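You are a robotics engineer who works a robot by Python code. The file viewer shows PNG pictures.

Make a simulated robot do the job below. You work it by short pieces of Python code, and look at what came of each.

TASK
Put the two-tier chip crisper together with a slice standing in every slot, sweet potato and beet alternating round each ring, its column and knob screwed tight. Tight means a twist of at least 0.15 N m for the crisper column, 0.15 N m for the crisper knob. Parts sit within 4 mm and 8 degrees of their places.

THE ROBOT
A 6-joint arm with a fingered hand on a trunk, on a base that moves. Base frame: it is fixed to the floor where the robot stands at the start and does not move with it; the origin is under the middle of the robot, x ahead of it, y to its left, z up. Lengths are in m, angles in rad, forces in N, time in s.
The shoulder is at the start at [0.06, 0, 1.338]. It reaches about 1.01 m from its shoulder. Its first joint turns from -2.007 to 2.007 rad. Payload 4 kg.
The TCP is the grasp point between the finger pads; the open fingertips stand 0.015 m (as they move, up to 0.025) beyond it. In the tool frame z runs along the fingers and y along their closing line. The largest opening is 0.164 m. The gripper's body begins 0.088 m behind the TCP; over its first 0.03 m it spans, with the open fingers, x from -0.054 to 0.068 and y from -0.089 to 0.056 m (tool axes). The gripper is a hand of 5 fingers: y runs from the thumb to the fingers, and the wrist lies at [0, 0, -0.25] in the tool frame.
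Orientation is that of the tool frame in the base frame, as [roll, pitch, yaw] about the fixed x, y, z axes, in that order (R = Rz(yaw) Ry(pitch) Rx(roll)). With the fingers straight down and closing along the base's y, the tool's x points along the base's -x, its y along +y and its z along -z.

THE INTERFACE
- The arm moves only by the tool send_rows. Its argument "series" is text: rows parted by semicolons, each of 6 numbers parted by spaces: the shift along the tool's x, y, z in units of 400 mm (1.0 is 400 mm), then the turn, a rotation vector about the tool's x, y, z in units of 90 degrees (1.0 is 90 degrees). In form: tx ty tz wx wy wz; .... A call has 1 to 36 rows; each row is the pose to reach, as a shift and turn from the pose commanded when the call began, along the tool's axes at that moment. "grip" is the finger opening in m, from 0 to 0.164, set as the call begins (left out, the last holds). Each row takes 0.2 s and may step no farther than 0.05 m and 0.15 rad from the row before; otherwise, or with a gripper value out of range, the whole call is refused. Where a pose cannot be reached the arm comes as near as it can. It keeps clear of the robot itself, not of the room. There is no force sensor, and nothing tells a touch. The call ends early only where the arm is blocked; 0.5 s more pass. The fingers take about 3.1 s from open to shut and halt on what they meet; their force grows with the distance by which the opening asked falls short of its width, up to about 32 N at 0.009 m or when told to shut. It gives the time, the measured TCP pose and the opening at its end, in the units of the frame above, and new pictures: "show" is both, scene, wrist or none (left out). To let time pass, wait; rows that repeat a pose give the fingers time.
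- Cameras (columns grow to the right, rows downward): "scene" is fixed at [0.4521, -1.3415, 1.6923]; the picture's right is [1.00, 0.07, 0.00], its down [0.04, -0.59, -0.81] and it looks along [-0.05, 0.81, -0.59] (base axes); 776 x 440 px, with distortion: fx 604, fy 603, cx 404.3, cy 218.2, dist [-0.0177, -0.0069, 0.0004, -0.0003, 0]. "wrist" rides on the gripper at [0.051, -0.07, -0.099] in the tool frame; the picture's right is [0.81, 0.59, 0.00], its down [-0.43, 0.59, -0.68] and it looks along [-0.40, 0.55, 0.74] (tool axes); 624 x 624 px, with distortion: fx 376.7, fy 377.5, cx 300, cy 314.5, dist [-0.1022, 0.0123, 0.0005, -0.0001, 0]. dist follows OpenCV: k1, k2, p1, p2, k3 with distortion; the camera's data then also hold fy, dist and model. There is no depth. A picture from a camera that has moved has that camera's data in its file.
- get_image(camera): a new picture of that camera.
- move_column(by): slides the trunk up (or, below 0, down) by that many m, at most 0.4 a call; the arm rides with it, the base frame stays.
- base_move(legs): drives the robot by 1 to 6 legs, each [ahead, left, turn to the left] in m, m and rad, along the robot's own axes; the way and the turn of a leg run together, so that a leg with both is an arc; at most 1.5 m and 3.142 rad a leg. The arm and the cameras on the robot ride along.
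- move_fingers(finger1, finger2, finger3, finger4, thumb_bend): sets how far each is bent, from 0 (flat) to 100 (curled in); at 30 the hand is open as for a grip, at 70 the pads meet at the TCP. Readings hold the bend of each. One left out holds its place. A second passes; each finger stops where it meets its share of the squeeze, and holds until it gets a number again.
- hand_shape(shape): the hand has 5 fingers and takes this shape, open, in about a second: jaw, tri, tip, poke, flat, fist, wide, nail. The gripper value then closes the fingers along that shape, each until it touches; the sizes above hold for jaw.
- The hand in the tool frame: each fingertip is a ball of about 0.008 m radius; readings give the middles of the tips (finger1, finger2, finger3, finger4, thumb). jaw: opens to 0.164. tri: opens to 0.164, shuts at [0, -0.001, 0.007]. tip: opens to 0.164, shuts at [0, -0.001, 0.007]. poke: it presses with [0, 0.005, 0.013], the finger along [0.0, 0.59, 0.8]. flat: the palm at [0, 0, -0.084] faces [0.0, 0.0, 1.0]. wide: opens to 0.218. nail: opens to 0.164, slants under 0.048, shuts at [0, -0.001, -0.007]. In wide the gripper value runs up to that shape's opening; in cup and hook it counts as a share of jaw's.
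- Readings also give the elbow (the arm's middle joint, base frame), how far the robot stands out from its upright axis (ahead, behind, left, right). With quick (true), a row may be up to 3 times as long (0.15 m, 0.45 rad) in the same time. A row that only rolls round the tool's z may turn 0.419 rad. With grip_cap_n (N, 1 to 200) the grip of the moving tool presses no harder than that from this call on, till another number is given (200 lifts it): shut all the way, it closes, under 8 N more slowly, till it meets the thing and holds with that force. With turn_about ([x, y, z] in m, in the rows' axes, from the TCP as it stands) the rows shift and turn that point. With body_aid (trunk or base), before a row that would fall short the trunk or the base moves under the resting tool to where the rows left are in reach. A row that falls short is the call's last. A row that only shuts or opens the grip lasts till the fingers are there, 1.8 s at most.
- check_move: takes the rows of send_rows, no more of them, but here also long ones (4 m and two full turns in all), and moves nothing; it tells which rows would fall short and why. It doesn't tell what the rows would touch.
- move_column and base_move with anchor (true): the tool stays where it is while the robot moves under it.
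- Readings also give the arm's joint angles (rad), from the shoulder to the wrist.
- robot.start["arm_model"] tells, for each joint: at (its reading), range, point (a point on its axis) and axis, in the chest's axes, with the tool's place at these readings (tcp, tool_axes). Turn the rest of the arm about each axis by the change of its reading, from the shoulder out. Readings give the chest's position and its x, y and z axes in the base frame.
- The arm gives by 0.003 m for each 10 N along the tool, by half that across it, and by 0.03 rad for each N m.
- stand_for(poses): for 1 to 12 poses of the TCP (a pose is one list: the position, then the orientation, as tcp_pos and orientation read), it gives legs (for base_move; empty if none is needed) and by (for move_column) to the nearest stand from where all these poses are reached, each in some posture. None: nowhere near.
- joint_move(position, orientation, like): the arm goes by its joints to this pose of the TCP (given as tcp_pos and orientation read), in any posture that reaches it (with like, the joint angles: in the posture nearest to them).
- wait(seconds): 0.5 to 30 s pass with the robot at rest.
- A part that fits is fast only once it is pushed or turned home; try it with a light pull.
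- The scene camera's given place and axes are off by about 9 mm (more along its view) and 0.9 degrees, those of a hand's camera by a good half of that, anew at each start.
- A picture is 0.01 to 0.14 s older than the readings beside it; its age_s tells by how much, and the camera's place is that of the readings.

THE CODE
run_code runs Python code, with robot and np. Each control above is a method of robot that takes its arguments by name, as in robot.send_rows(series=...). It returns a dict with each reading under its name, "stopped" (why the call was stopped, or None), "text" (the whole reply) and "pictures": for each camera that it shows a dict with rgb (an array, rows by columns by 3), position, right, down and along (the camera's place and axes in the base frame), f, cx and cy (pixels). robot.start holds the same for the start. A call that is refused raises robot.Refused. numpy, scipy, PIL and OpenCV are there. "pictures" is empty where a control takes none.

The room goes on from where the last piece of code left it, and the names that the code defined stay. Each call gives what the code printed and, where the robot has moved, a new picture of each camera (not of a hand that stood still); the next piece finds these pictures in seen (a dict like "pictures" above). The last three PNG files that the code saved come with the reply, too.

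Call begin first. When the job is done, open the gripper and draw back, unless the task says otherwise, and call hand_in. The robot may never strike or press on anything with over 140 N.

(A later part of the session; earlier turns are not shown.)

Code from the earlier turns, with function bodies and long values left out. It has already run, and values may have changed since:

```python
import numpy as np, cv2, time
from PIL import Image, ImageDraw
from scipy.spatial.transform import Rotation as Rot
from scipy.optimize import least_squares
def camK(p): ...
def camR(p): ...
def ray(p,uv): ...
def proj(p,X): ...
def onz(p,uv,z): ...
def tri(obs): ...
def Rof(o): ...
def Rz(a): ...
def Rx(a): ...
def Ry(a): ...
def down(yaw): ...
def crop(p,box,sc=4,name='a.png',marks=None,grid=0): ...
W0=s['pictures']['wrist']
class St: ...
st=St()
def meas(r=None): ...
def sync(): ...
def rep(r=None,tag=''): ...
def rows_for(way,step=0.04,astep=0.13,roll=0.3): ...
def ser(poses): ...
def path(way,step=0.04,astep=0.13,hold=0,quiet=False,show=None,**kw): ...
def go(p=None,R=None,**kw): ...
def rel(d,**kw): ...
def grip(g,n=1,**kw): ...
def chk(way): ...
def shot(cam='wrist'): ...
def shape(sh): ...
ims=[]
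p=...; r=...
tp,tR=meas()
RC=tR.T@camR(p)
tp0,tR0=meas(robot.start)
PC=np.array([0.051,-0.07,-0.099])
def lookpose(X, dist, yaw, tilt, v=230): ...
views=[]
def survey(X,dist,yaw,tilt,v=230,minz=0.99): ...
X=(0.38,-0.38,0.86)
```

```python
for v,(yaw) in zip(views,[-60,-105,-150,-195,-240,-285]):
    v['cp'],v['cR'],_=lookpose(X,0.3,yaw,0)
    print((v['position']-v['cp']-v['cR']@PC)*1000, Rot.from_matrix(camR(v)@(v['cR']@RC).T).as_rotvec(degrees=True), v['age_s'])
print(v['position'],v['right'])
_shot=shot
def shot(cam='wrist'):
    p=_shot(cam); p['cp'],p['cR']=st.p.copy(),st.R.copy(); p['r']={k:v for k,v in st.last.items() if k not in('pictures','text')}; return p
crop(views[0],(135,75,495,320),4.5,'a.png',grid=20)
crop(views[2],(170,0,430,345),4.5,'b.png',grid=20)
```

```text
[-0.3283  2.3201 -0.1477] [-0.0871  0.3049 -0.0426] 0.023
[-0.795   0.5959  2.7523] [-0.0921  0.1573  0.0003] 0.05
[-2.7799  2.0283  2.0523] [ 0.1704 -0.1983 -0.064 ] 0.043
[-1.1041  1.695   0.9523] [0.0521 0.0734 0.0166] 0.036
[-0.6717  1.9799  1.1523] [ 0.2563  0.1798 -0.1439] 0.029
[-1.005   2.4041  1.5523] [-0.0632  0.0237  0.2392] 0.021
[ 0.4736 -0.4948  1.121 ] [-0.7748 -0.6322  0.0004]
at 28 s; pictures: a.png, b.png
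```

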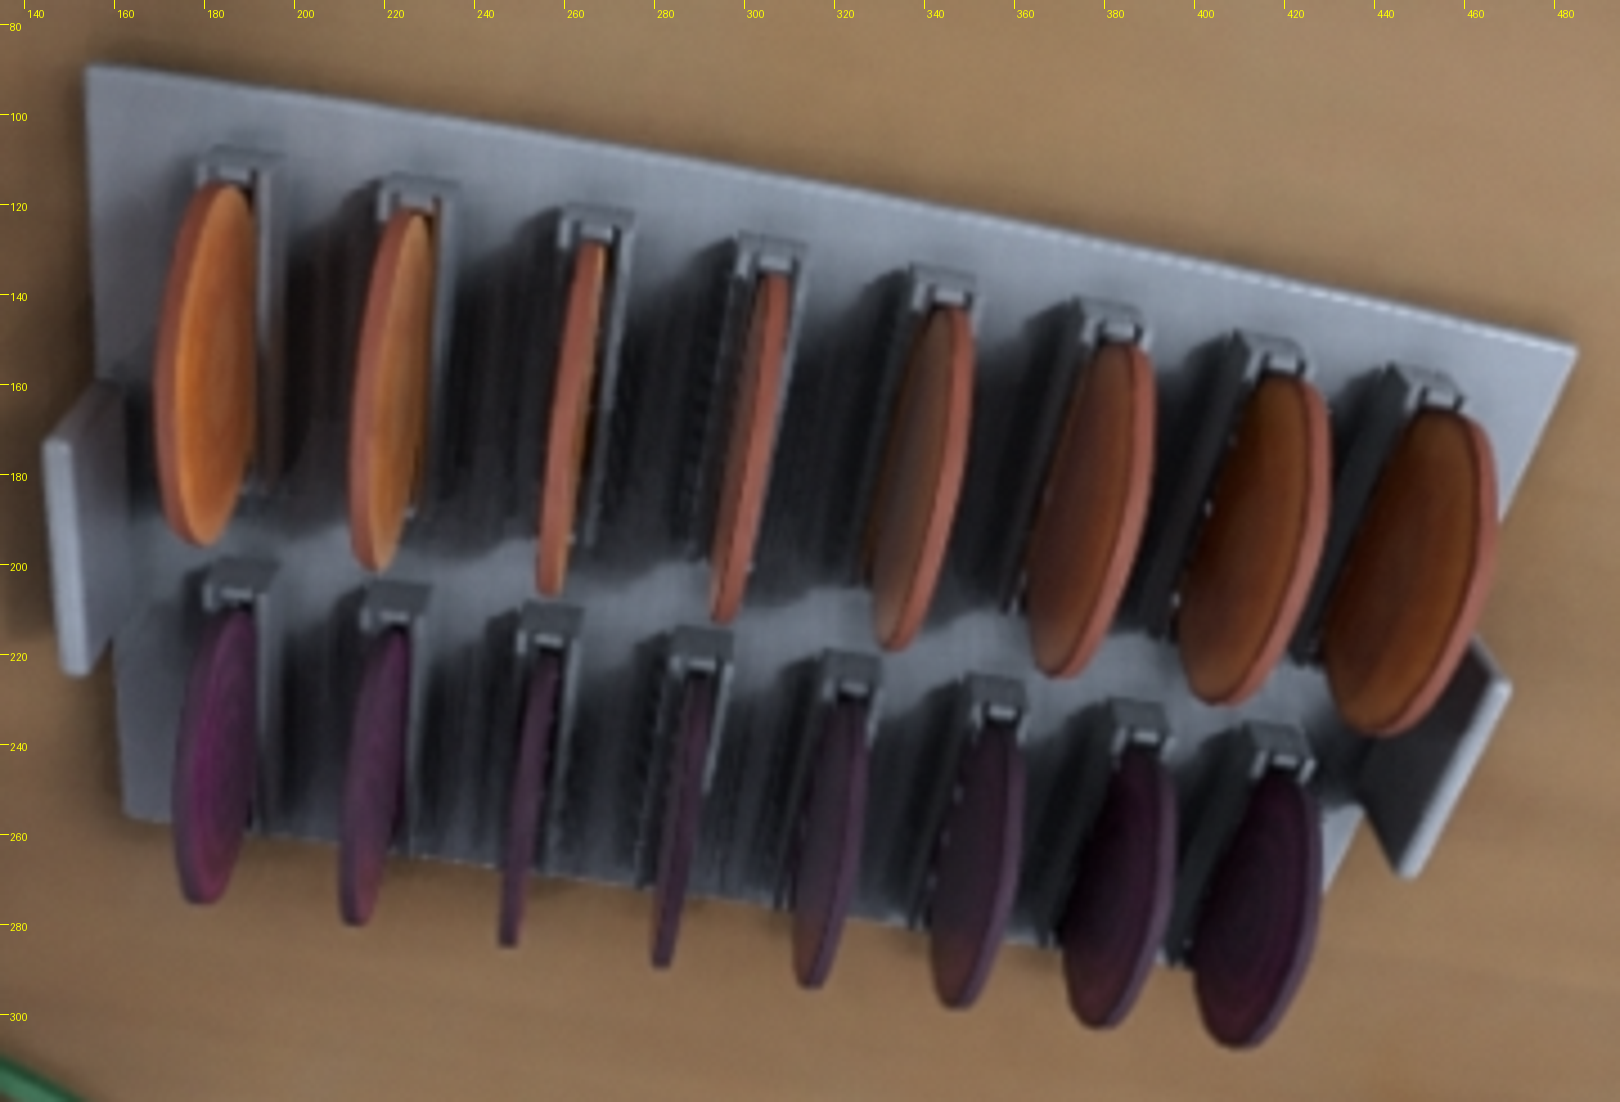

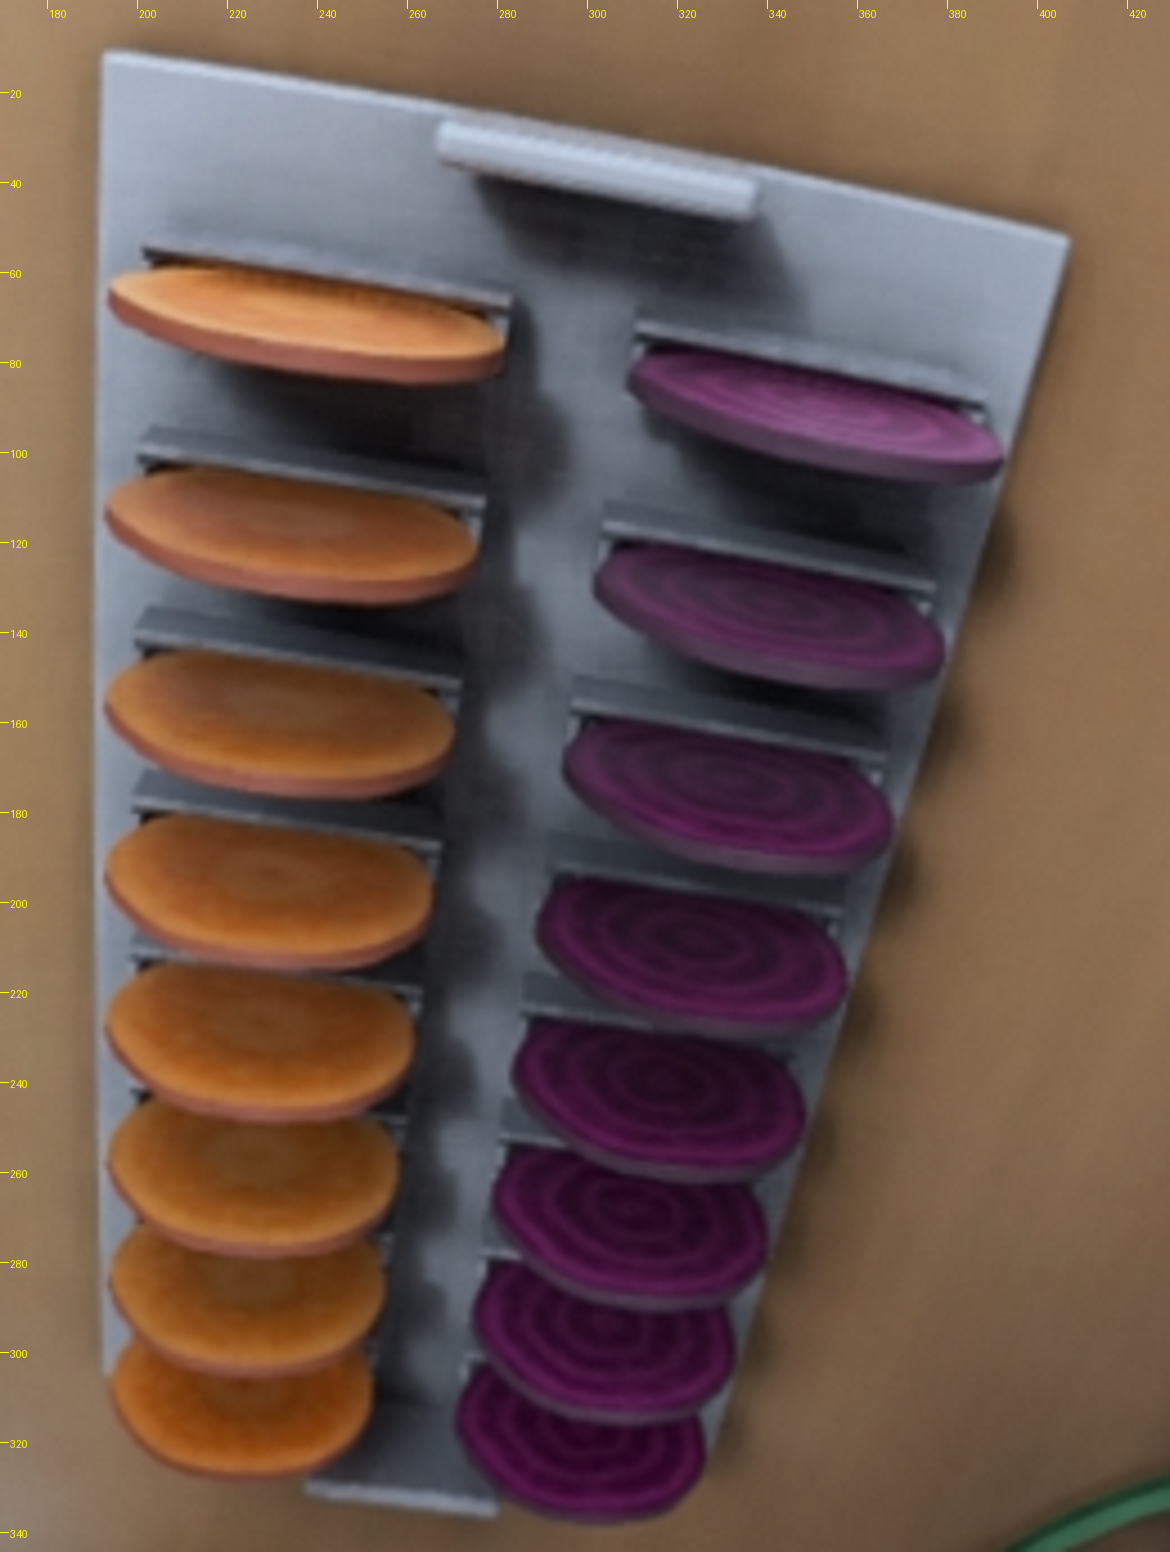

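```python
go((0.46,-0.30,1.06),down(-240))
n0=len(views)
survey((0.55,-0.233,0.88),0.28,-240,0)
survey((0.55,-0.233,0.88),0.28,-170,0)
survey((0.55,-0.233,0.88),0.28,-100,0)
survey((0.55,-0.233,0.88),0.28,-30,0)
X=(0.502,-0.009,0.85)
for yaw in [20,-50,-120,-190,-250]:
    survey(X,0.3,yaw,0,v=200)
V=views[n0:]
Image.fromarray(np.vstack([np.hstack([v['rgb'] for v in V[i:i+3]]) for i in (0,3,6)])).save('a.png')
```

```text
t 30.3 p [ 0.4611 -0.2987  1.0622] dp(mm) [1.1 1.3 2.2] dr(deg) [-0.17  0.07 -0.05] gap 0.1626 stop None
 t 32.6 p [ 0.603  -0.2385  1.0258] dp(mm) [-0.7  0.2  2.6] dr(deg) [-0.17  0.07 -0.05] gap 0.1626 stop None
 t 35.1 p [ 0.5734 -0.1817  1.0246] dp(mm) [-0.4  2.8  1.4] dr(deg) [-0.14  0.27  0.26] gap 0.1626 stop None
 t 37.9 p [ 0.5115 -0.1931  1.0251] dp(mm) [-1.1  1.   1.9] dr(deg) [-0.2  -0.12 -0.01] gap 0.1626 stop None
 t 40.6 p [ 0.4999 -0.2533  1.0254] dp(mm) [-0.8  1.6  2.2] dr(deg) [-0.14  0.28 -0.23] gap 0.1626 stop None
 t 42.9 p [ 0.4906 -0.0503  1.0237] dp(mm) [0.9 1.3 2.8] dr(deg) [-0.03  0.17  0.09] gap 0.1626 stop None
 t 45.7 p [ 0.4583 -0.0101  1.0234] dp(mm) [0.5 1.9 2.5] dr(deg) [-0.32  0.38  0.23] gap 0.1626 stop None
 t 48.2 p [0.4826 0.0322 1.0227] dp(mm) [-1.5  0.7  1.8] dr(deg) [-0.12  0.37  0.05] gap 0.1626 stop None
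 t 50.7 p [0.534  0.0225 1.0225] dp(mm) [0.  0.8 1.6] dr(deg) [-0.23  0.22 -0.2 ] gap 0.1626 stop None
 t 53.1 p [ 0.5448 -0.0202  1.022 ] dp(mm) [0.2 1.1 1.1] dr(deg) [ 0.12  0.01 -0.07] gap 0.1626 stop None
at 53 s; pictures: scene, wrist, a.png
```

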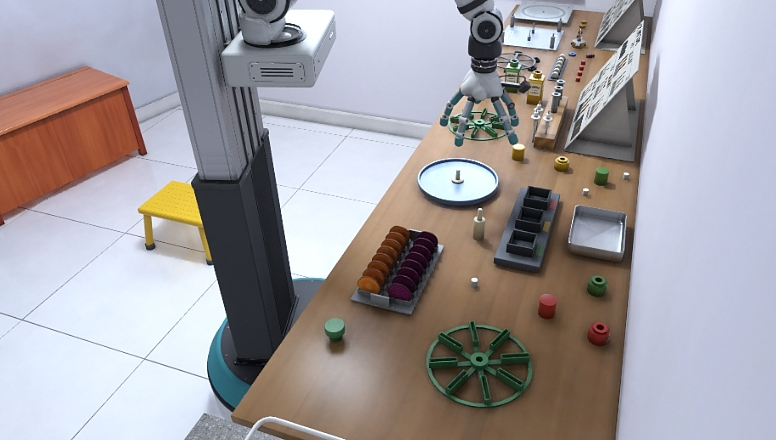

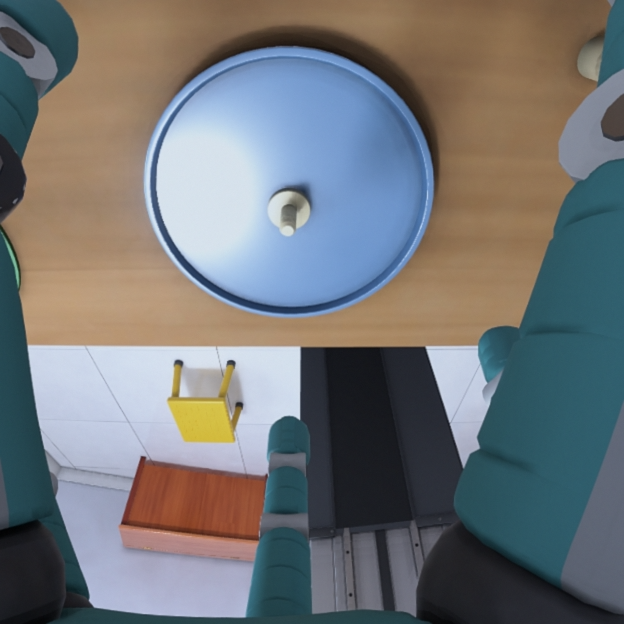

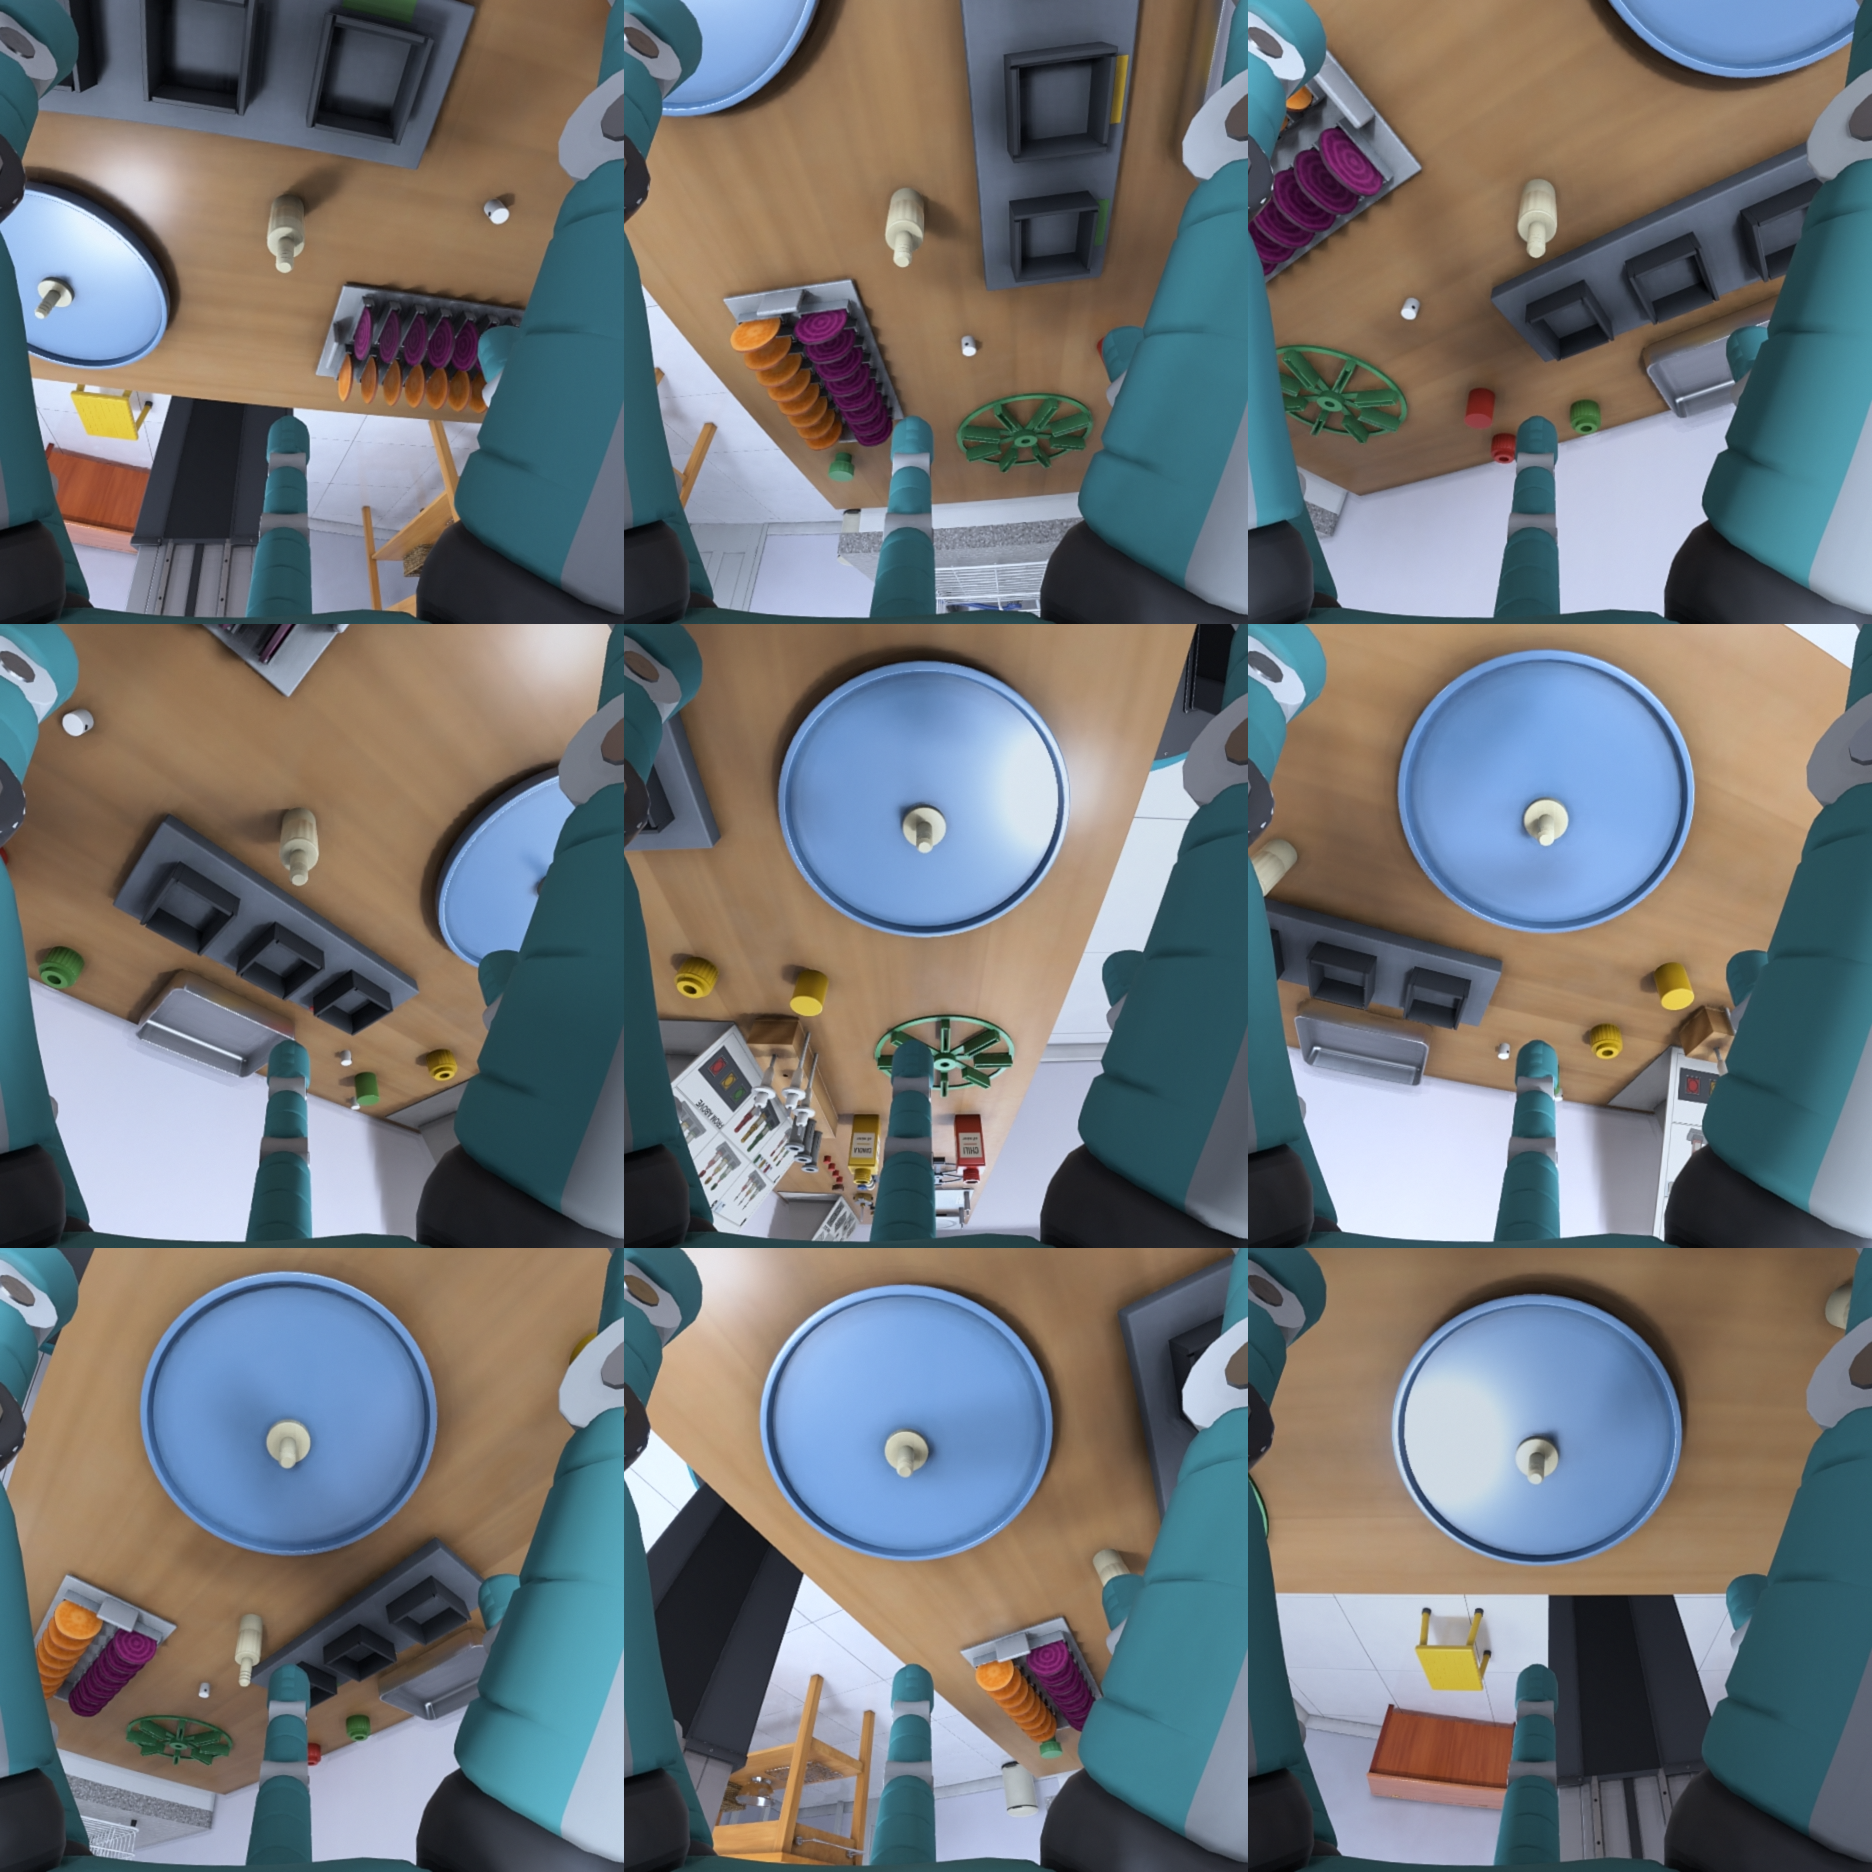

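```python
n0=len(views)
X=(0.502,-0.009,0.85)
survey(X,0.3,-240,25,v=260,minz=0.95)
survey(X,0.3,-150,30,v=260,minz=0.95)
survey(X,0.33,-140,-15,v=220,minz=0.95)
survey(X,0.3,-55,30,v=260,minz=0.95)
survey(X,0.3,30,25,v=260,minz=0.95)
go((0.5,0.1,1.06),down(30))
X=(0.567,0.331,0.85)
for yaw in [30,-50,-130,-210]:
    survey(X,0.28,yaw,0,v=170)
V=views[n0:]
Image.fromarray(np.vstack([np.hstack([v['rgb'] for v in V[i:i+3]]) for i in (0,3,6)])).save('a.png')
```

```text
Traceback (most recent call last):
  File "code9", line 4, in <module>
    survey(X,0.3,-240,25,v=260,minz=0.95)
    ~~~~~~^^^^^^^^^^^^^^^^^^^^^^^^^^^^^^^
  File "code5", line 20, in survey
    assert 'every row' in t,t
           ^^^^^^^^^^^^^^^^
AssertionError: would fall short: row 1 (row 1: joint 6 at its end (1 is at the shoulder); short by 0.01 m and 0.122 rad; another posture of the arm reaches the last pose; with body_aid the robot looks for a place from which the rows are in reach)
fingertips at the last pose, as now bent (base frame): [[0.588, -0.087, 1.071], [0.482, -0.091, 1.004], [0.436, -0.002, 0.978], [0.489, 0.108, 1.016], [0.588, 0.036, 1.046]]
at 53 s; pictures: scene, wrist
```

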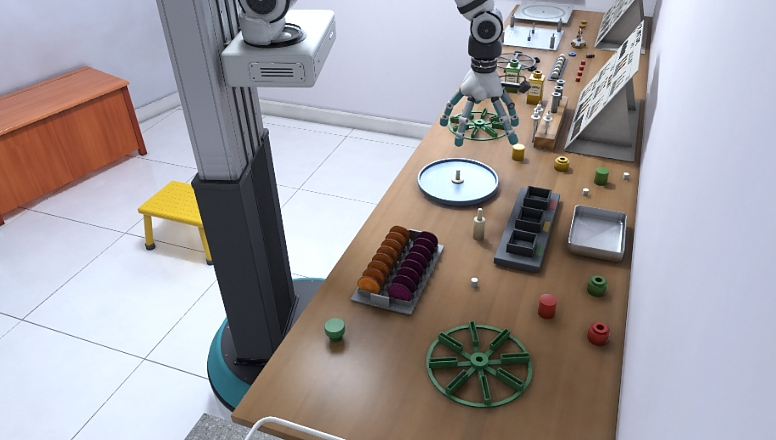

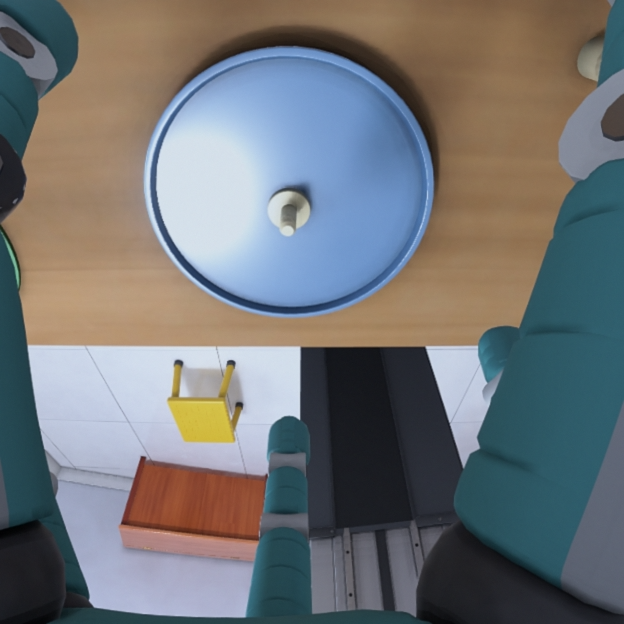

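```python
def trysurvey(*a,**k):
    try: return survey(*a,**k)
    except AssertionError as e: print('skip',a,str(e)[:120])
n0=len(views)
X=(0.502,-0.009,0.85)
trysurvey(X,0.3,-200,20,v=260,minz=0.95)
trysurvey(X,0.3,-150,30,v=260,minz=0.95)
trysurvey(X,0.33,-140,-15,v=220,minz=0.95)
trysurvey(X,0.3,-55,25,v=260,minz=0.95)
trysurvey(X,0.3,10,25,v=260,minz=0.95)
go((0.5,0.1,1.06),down(10))
X=(0.567,0.331,0.85)
for yaw in [30,-50,-130,-210]:
    trysurvey(X,0.28,yaw,0,v=170)
def sheet(V,name='a.png',n=3):
    ims=[v['rgb'] if isinstance(v,dict) else np.array(v) for v in V]
    while len(ims)%n: ims.append(np.zeros_like(ims[0]))
    Image.fromarray(np.vstack([np.hstack(ims[i:i+n]) for i in range(0,len(ims),n)])).save(name)
sheet(views[n0:]); print(n0,len(views))
```

```text
t 55.2 p [0.5261 0.0085 1.0203] dp(mm) [1.  2.  2.6] dr(deg) [-0.11  0.14 -0.11] gap 0.1626 stop None
 t 57.1 p [ 0.5017 -0.0098  1.0221] dp(mm) [-0.2  0.9  2.1] dr(deg) [0.17 0.11 0.03] gap 0.1626 stop None
 t 59.1 p [0.4942 0.1094 1.0174] dp(mm) [ 0.3 -0.   2. ] dr(deg) [-0.17  0.1  -0.1 ] gap 0.1626 stop None
 t 62.3 p [ 0.488  -0.0085  1.0195] dp(mm) [-0.9  0.2 -0. ] dr(deg) [0.03 0.15 0.18] gap 0.1626 stop None
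 t 64.5 p [ 0.4967 -0.0195  1.0207] dp(mm) [0.5 1.2 1.2] dr(deg) [0.09 0.23 0.11] gap 0.1626 stop None
 t 65.8 p [0.4975 0.1018 1.0621] dp(mm) [-2.5  1.8  2.1] dr(deg) [-0.28 -0.28  0.17] gap 0.1626 stop None
 t 67.5 p [0.561  0.3144 1.013 ] dp(mm) [-4.1  0.7  2. ] dr(deg) [ 0.09  0.25 -0.29] gap 0.1626 stop None
 t 70.2 p [0.5503 0.3313 1.0121] dp(mm) [0.6 1.4 1.1] dr(deg) [-0.16  0.28 -0.22] gap 0.1626 stop None
 t 72.9 p [0.5632 0.3499 1.0122] dp(mm) [0.3 2.  1.2] dr(deg) [ 0.16  0.36 -0.15] gap 0.1626 stop None
 t 75.6 p [0.5834 0.3384 1.0123] dp(mm) [0.5 0.4 1.3] dr(deg) [-0.27  0.29 -0.08] gap 0.1626 stop None
15 24
at 76 s; pictures: scene, wrist, a.png
```

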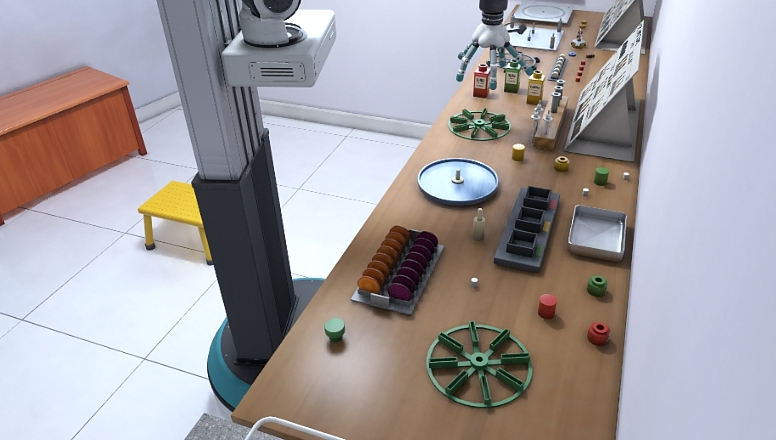

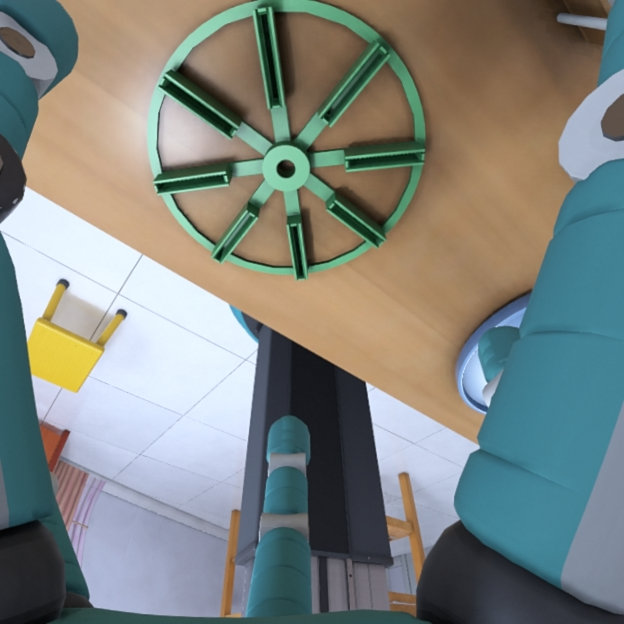

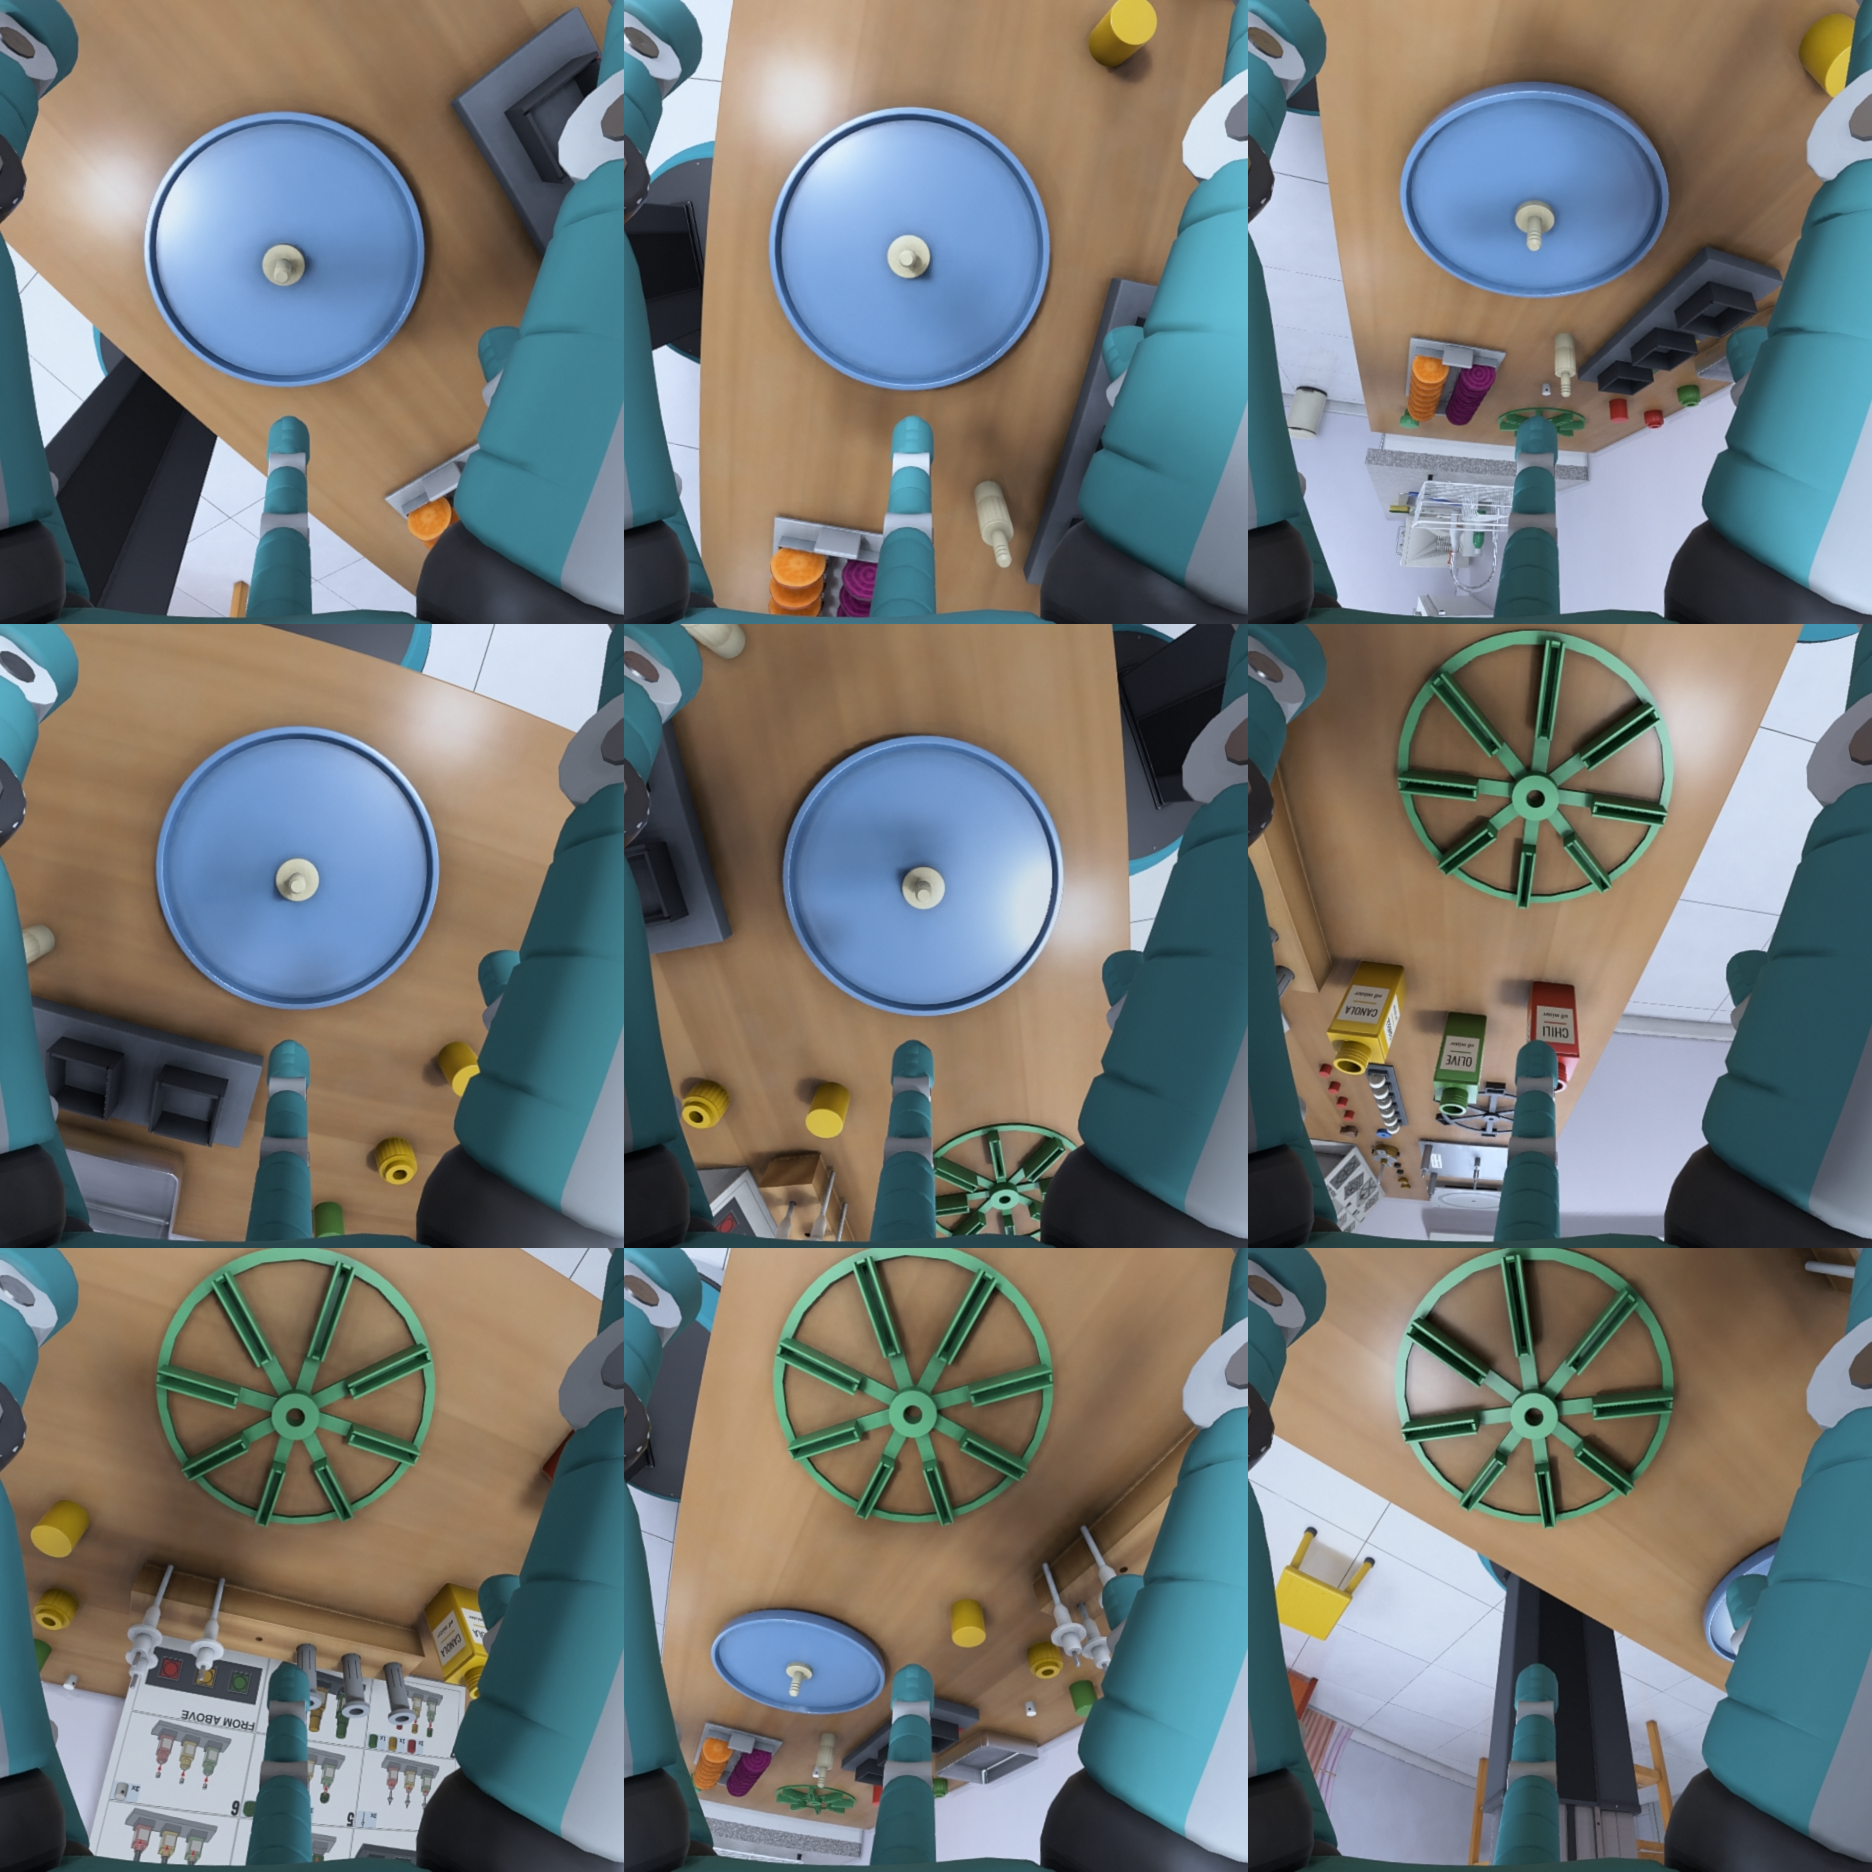

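```python
import pickle
def save(): pickle.dump(dict(views=views),open('views.pkl','wb'))
save()
dr=np.array([Rot.from_matrix(v['tR']@v['cR'].T).as_rotvec() for v in views]); print(np.degrees(dr.mean(0)),np.degrees(dr.std(0)))
def f(x):
    R=Rot.from_rotvec(x[:3]).as_matrix(); out=[]
    for v in views:
        out+=list((R@v['cp']+x[3:6]-v['tp'])/0.001)
        out+=list((R@(v['cp']+v['cR']@x[6:9])+x[3:6]-v['position'])/0.001)
        out+=list(Rot.from_matrix(R@v['cR']@v['tR'].T).as_rotvec()/0.003)
    return np.array(out)
o=least_squares(f,np.r_[np.zeros(6),PC]); print(np.degrees(o.x[:3]),o.x[3:]); print(f(o.x).reshape(-1,9).std(0))
print(f(o.x).reshape(-1,9).round(1))
G=(Rot.from_rotvec(o.x[:3]).as_matrix(),o.x[3:6])
```

```text
[-0.0512  0.1787 -0.0345] [0.1645 0.1352 0.153 ]
[-0.0278  0.1412 -0.0266] [-0.0033  0.001   0.0031  0.0508 -0.0699 -0.0983]
[1.0716 0.8274 0.6578 1.2792 0.9269 0.8529 0.9568 0.7867 0.8899]
[[-0.8 -0.7 -0.1 -0.2 -1.   2.2  0.5 -1.  -0. ]
 [ 0.5 -1.7 -0.6  0.2  0.6 -0.9  1.2  0.6  1.2]
 [-0.  -0.7  1.4  2.  -0.9 -0.5 -0.3  1.5  0.4]
 [-1.3 -1.   0.2  0.2 -0.4  0.4 -0.5  0.2 -0.4]
 [-0.7  1.1  0.3 -0.3 -0.5  0.1 -2.4 -0.7  0.8]
 [ 0.6  0.6 -0.2  0.1 -0.8 -0.1 -0.4 -0.  -1.4]
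 [-0.2  1.  -1.   1.2  0.2 -1.5  0.8  0.4  0.1]
 [-0.5 -1.6  0.3 -0.1 -2.2  1.2  0.7 -0.7 -1.6]
 [ 0.2  0.3 -0.1  0.3  0.2  0.9  1.   1.5 -0.1]
 [-0.2 -0.3 -0.3  0.1 -0.2  0.9  0.7 -0.8  1.2]
 [-1.7  0.  -0.9 -0.5 -0.5 -1.4 -0.  -0.2 -0.7]
 [-1.3 -0.6 -0.5 -0.4  0.9 -0.5  1.7 -1.4 -1.5]
 [ 0.7  0.6  0.1 -0.4 -0.7 -0.6  0.5 -1.3 -0.4]
 [-0.8  0.5  0.1  0.6  0.6 -0.2  1.2 -0.4  1. ]
 [-1.   0.1  0.6  0.8  0.8  0.6 -0.9  0.8  0.3]
 [-1.8 -0.8 -0.8  0.  -0.3 -0.7  0.5  0.   0.5]
 [-0.6  0.3 -0.3  0.8  0.3 -0.2 -1.2  0.2 -0.3]
 [-1.1  1.3 -0.2  1.   0.5 -0.   0.8  0.3  0.4]
 [ 0.1  1.1  1.9  1.2  2.3  0.8 -0.4 -0.  -1.2]
 [-1.3  0.1  0.7  0.1  0.9  0.2 -0.7 -0.5 -0.8]
 [ 3.4  0.6 -0.5  5.5  0.8  0.3 -0.7 -0.6  1.5]
 [-1.3 -0.2  0.4  0.4 -1.4 -1.2  0.8 -0.8  1.2]
 [-1.  -0.8  0.3 -1.9  0.8  0.2 -1.1 -1.3  0.7]
 [-1.1  0.8  0.1  0.6 -0.2 -0.7  1.4 -0.9  0.3]]
at 76 s; pictures: none, as the robot has not moved
```

```python
for v in views:
    v['cp']=G[0]@v['cp']+G[1]; v['cR']=G[0]@v['cR']
st.p=G[0]@st.p+G[1]; st.R=G[0]@st.R
RC0=np.mean([v['tR'].T@camR(v) for v in views],0); u,_,vt=np.linalg.svd(RC0); RC0=u@vt
PC0=o.x[6:9].copy()
lib3=r'''
from scipy.ndimage import map_coordinates, gaussian_filter
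def cam(v,he=None,dv=None):
    he=HE if he is None else he
    if 'cp' not in v or v['rgb'].shape[0]!=624: return v.get('cal',v)
    p,R=v['cp'],v['cR']
    if dv is None: dv=v.get('dv')
    if dv is not None:
        p=p+dv[:3]; R=Rot.from_rotvec(dv[3:]).as_matrix()@R
    Rc=R@Rot.from_rotvec(he[3:6]).as_matrix()@RC0
    q=dict(v); q['position']=p+R@(PC0+he[:3]); q['right'],q['down'],q['along']=Rc.T
    return q
def circle(c,r,n=72,u=(1,0,0),w=(0,1,0),a0=0,a1=360):
    a=np.radians(np.linspace(a0,a1,n,endpoint=(a1-a0)!=360))[:,None]; u=np.array(u,float);w=np.array(w,float)
    return np.array(c)+r*(np.cos(a)*u+np.sin(a)*w), -np.sin(a)*u+np.cos(a)*w
def seg(a,b,n=20,m=0.08):
    a=np.array(a,float);b=np.array(b,float);t=np.linspace(m,1-m,n)[:,None]
    return a+(b-a)*t, np.tile((b-a)/np.linalg.norm(b-a),(n,1))
def cat(*L): return np.vstack([l[0] for l in L]),np.vstack([l[1] for l in L])
def normals(c,P,T):
    uv=proj(c,P); t=proj(c,P+T*1e-4)-uv; t/=np.linalg.norm(t,axis=1)[:,None]+1e-12
    return uv,np.c_[t[:,1],-t[:,0]]
def search(F,uv,nn,rng,sign=0,thr=0,sig=None):
    # F: HxW or HxWxC; returns edge point, strength
    s=np.arange(-rng-1,rng+1.01,0.25); tt=np.c_[-nn[:,1],nn[:,0]]
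    F=F if F.ndim==3 else F[...,None]
    pr=0
    for k in (-1,0,1):
        Q=uv[:,None,:]+s[None,:,None]*nn[:,None,:]+k*tt[:,None,:]
        pr=pr+np.stack([map_coordinates(F[...,i],[Q[...,1],Q[...,0]],order=1,mode='nearest') for i in range(F.shape[2])],-1)/3
    g=(pr[:,6:]-pr[:,:-6])/1.5; s=s[3:-3]
    g=np.linalg.norm(g,axis=2) if np.isscalar(sign) and sign==0 else g[...,0]*np.reshape(sign,(-1,1))
    gw=g*np.exp(-0.5*(s/(sig or rng*1.2))**2)
    i=gw.argmax(1); ar=np.arange(len(i)); off=np.zeros(len(i)); st_=g[ar,i]
    for j in range(len(i)):
        k=i[j]
        while 0<k<len(s)-1 and max(g[j,k-1],g[j,k+1])>g[j,k]: k=k-1 if g[j,k-1]>g[j,k+1] else k+1
        if k<=0 or k>=len(s)-1: st_[j]=0; continue
        lo,hi=max(0,k-4),min(len(s),k+5); w=np.clip(g[j,lo:hi]-0.6*g[j,k],0,None)
        off[j]=(w*s[lo:hi]).sum()/(w.sum()+1e-9); st_[j]=g[j,k]
    E=uv+off[:,None]*nn
    H,W=F.shape[:2]
    ok=(st_>thr)&(E[:,0]>3)&(E[:,0]<W-4)&(E[:,1]>3)&(E[:,1]<H-4)
    return E,ok
def rgbf(v): return gaussian_filter(v['rgb'].astype(float),(0.5,0.5,0))
def fingermask(v,dil=4):
    x=v['rgb'].astype(float);R,G_,B=x[...,0],x[...,1],x[...,2]
    m=(G_>R*1.45+6)&(B>R*1.5+6)&(B>G_*0.95)&(B<G_*1.3)
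    m=cv2.morphologyEx(m.astype(np.uint8),cv2.MORPH_OPEN,np.ones((3,3)))
    return cv2.dilate(m,np.ones((2*dil+1,2*dil+1)))>0
def inmask(m,uv):
    u=np.clip(np.round(uv).astype(int),0,[m.shape[1]-1,m.shape[0]-1]); return m[u[:,1],u[:,0]]
'''
open('lib3.py','w').write(lib3); exec(lib3)
HE=np.zeros(6)
# manual points for a first calibration
pts={'A':{0:(154,89),1:(132,215),5:(452,225)},
'B':{0:(485,152),1:(392,12),2:(193,11),3:(100,148),6:(316,374),7:(100,298),12:(69,327),13:(337,400),15:(386,498),16:(152,516),17:(163,338)},
'C':{1:(470,185),2:(407,52),3:(239,19),4:(126,124),5:(137,251),6:(345,284),7:(229,281),8:(173,169),9:(289,72),12:(177,378),13:(440,370),17:(258,350)},
'D':{0:(162,256),3:(408,279),4:(442,177),5:(377,74)},
'W':{0:(293,354),1:(405,323),2:(482,227),3:(463,75),5:(119,71),6:(497,214),7:(344,348),8:(161,311),9:(75,99)},
'S':{10:(301,223),11:(298,215),12:(288,211),13:(281,221),14:(287,230),15:(282,276),16:(283,257),17:(286,245),18:(298,262),19:(299,269),6:(42,311)},
'K':{6:(284,265),7:(279,258),8:(288,249),9:(299,254),12:(244,433),16:(381,561)},
'H':{20:(287,174),21:(295,169),22:(288,166),23:(286,168)}}
names=list(pts)
X0=np.array([tri([(cam(views[i]),uv) for i,uv in pts[n].items()])[0] for n in names])
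def f(x):
    out=[]
    for n,X in zip(names,x[6:].reshape(-1,3)):
        for i,uv in pts[n].items(): out+=list(proj(cam(views[i],x[:6]),X)[0]-uv)
    return np.array(out)
o=least_squares(f,np.r_[HE,X0.ravel()],loss='soft_l1',x_scale=0.01); print(o.x[:3]*1000,np.degrees(o.x[3:6])); print(dict(zip(names,o.x[6:].reshape(-1,3)))); print(f(o.x).std()); print(f(o.x).round(1))
HE=o.x[:6].copy()
```

```text
[2.3796 9.6309 6.3087] [ 0.364  -0.0254  0.2087]
{'A': array([ 0.274 , -0.457 ,  0.8432]), 'B': array([ 0.3386, -0.2342,  0.8442]), 'C': array([ 0.4642, -0.2714,  0.8422]), 'D': array([ 0.4004, -0.4941,  0.845 ]), 'W': array([ 0.5295, -0.3962,  0.8506]), 'S': array([ 0.496 , -0.0034,  0.8834]), 'K': array([ 0.5435, -0.2278,  0.9178]), 'H': array([0.5656, 0.3351, 0.8517])}
1.3016359626049279
[ 0.6  0.5 -1.5 -0.2  0.2 -0.3 -0.5  0.6 -1.6 -0.5  1.8 -2.   0.1 -0.5  0.5  0.5  1.6  0.8 -2.7  0.5 -0.9  3.9 -1.  -0.   0.1 -0.6  0.5 -0.3 -2.5 -0.6  1.1
  0.4 -0.3 -1.5 -1.7  1.2  1.  -0.2  0.7  0.8  0.4 -2.3  0.4 -0.1 -2.1 -0.  -0.7  0.3 -1.7 -0.8  0.1  2.5  0.7  0.1  0.9 -3.   0.1  2.8  0.5 -0.1  0.2 -0.4
 -2.   0.5 -0.  -0.5  0.1 -1.3  0.5  1.3  3.6  0.4  3.2 -0.1  0.4  0.4  0.2 -0.3 -1.9  1.  -0.6 -0.8 -1.6  1.2 -0.  -0.2 -0.5 -2.2 -0.5 -1.6 -0.1  1.6  0.
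 -0.7 -1.1 -0.9  0.8  1.9 -0.3  1.5  0.6  1.   0.3 -1.1 -0.2  0.7 -0.1  0.3  0.5  0.8 -1.9 -2.5  4.5 -0.2 -0.2  0.5  3.  -0.5  0.3  0.4]
at 76 s; pictures: none, as the robot has not moved
```

```python
S=np.array([0.496,-0.0034,0.87]);K=np.array([0.5435,-0.2278,0.885])
def around(v,X,h=40,sc=6,marks=None,name=None,grid=20):
    c=cam(v);u=proj(c,X)[0]
    return crop(v,(round(u[0])-h,round(u[1])-h,round(u[0])+h,round(u[1])+h),sc,name,None if marks is None else proj(c,marks),grid)
sheet([around(views[i],S,45,6) for i in (17,6,16)]+[around(views[i],K,45,6) for i in (12,16,7)],'a.png')
crop(views[20],(140,0,440,295),5.5,'b.png',grid=20)
```

```text
at 76 s; pictures: a.png, b.png
```

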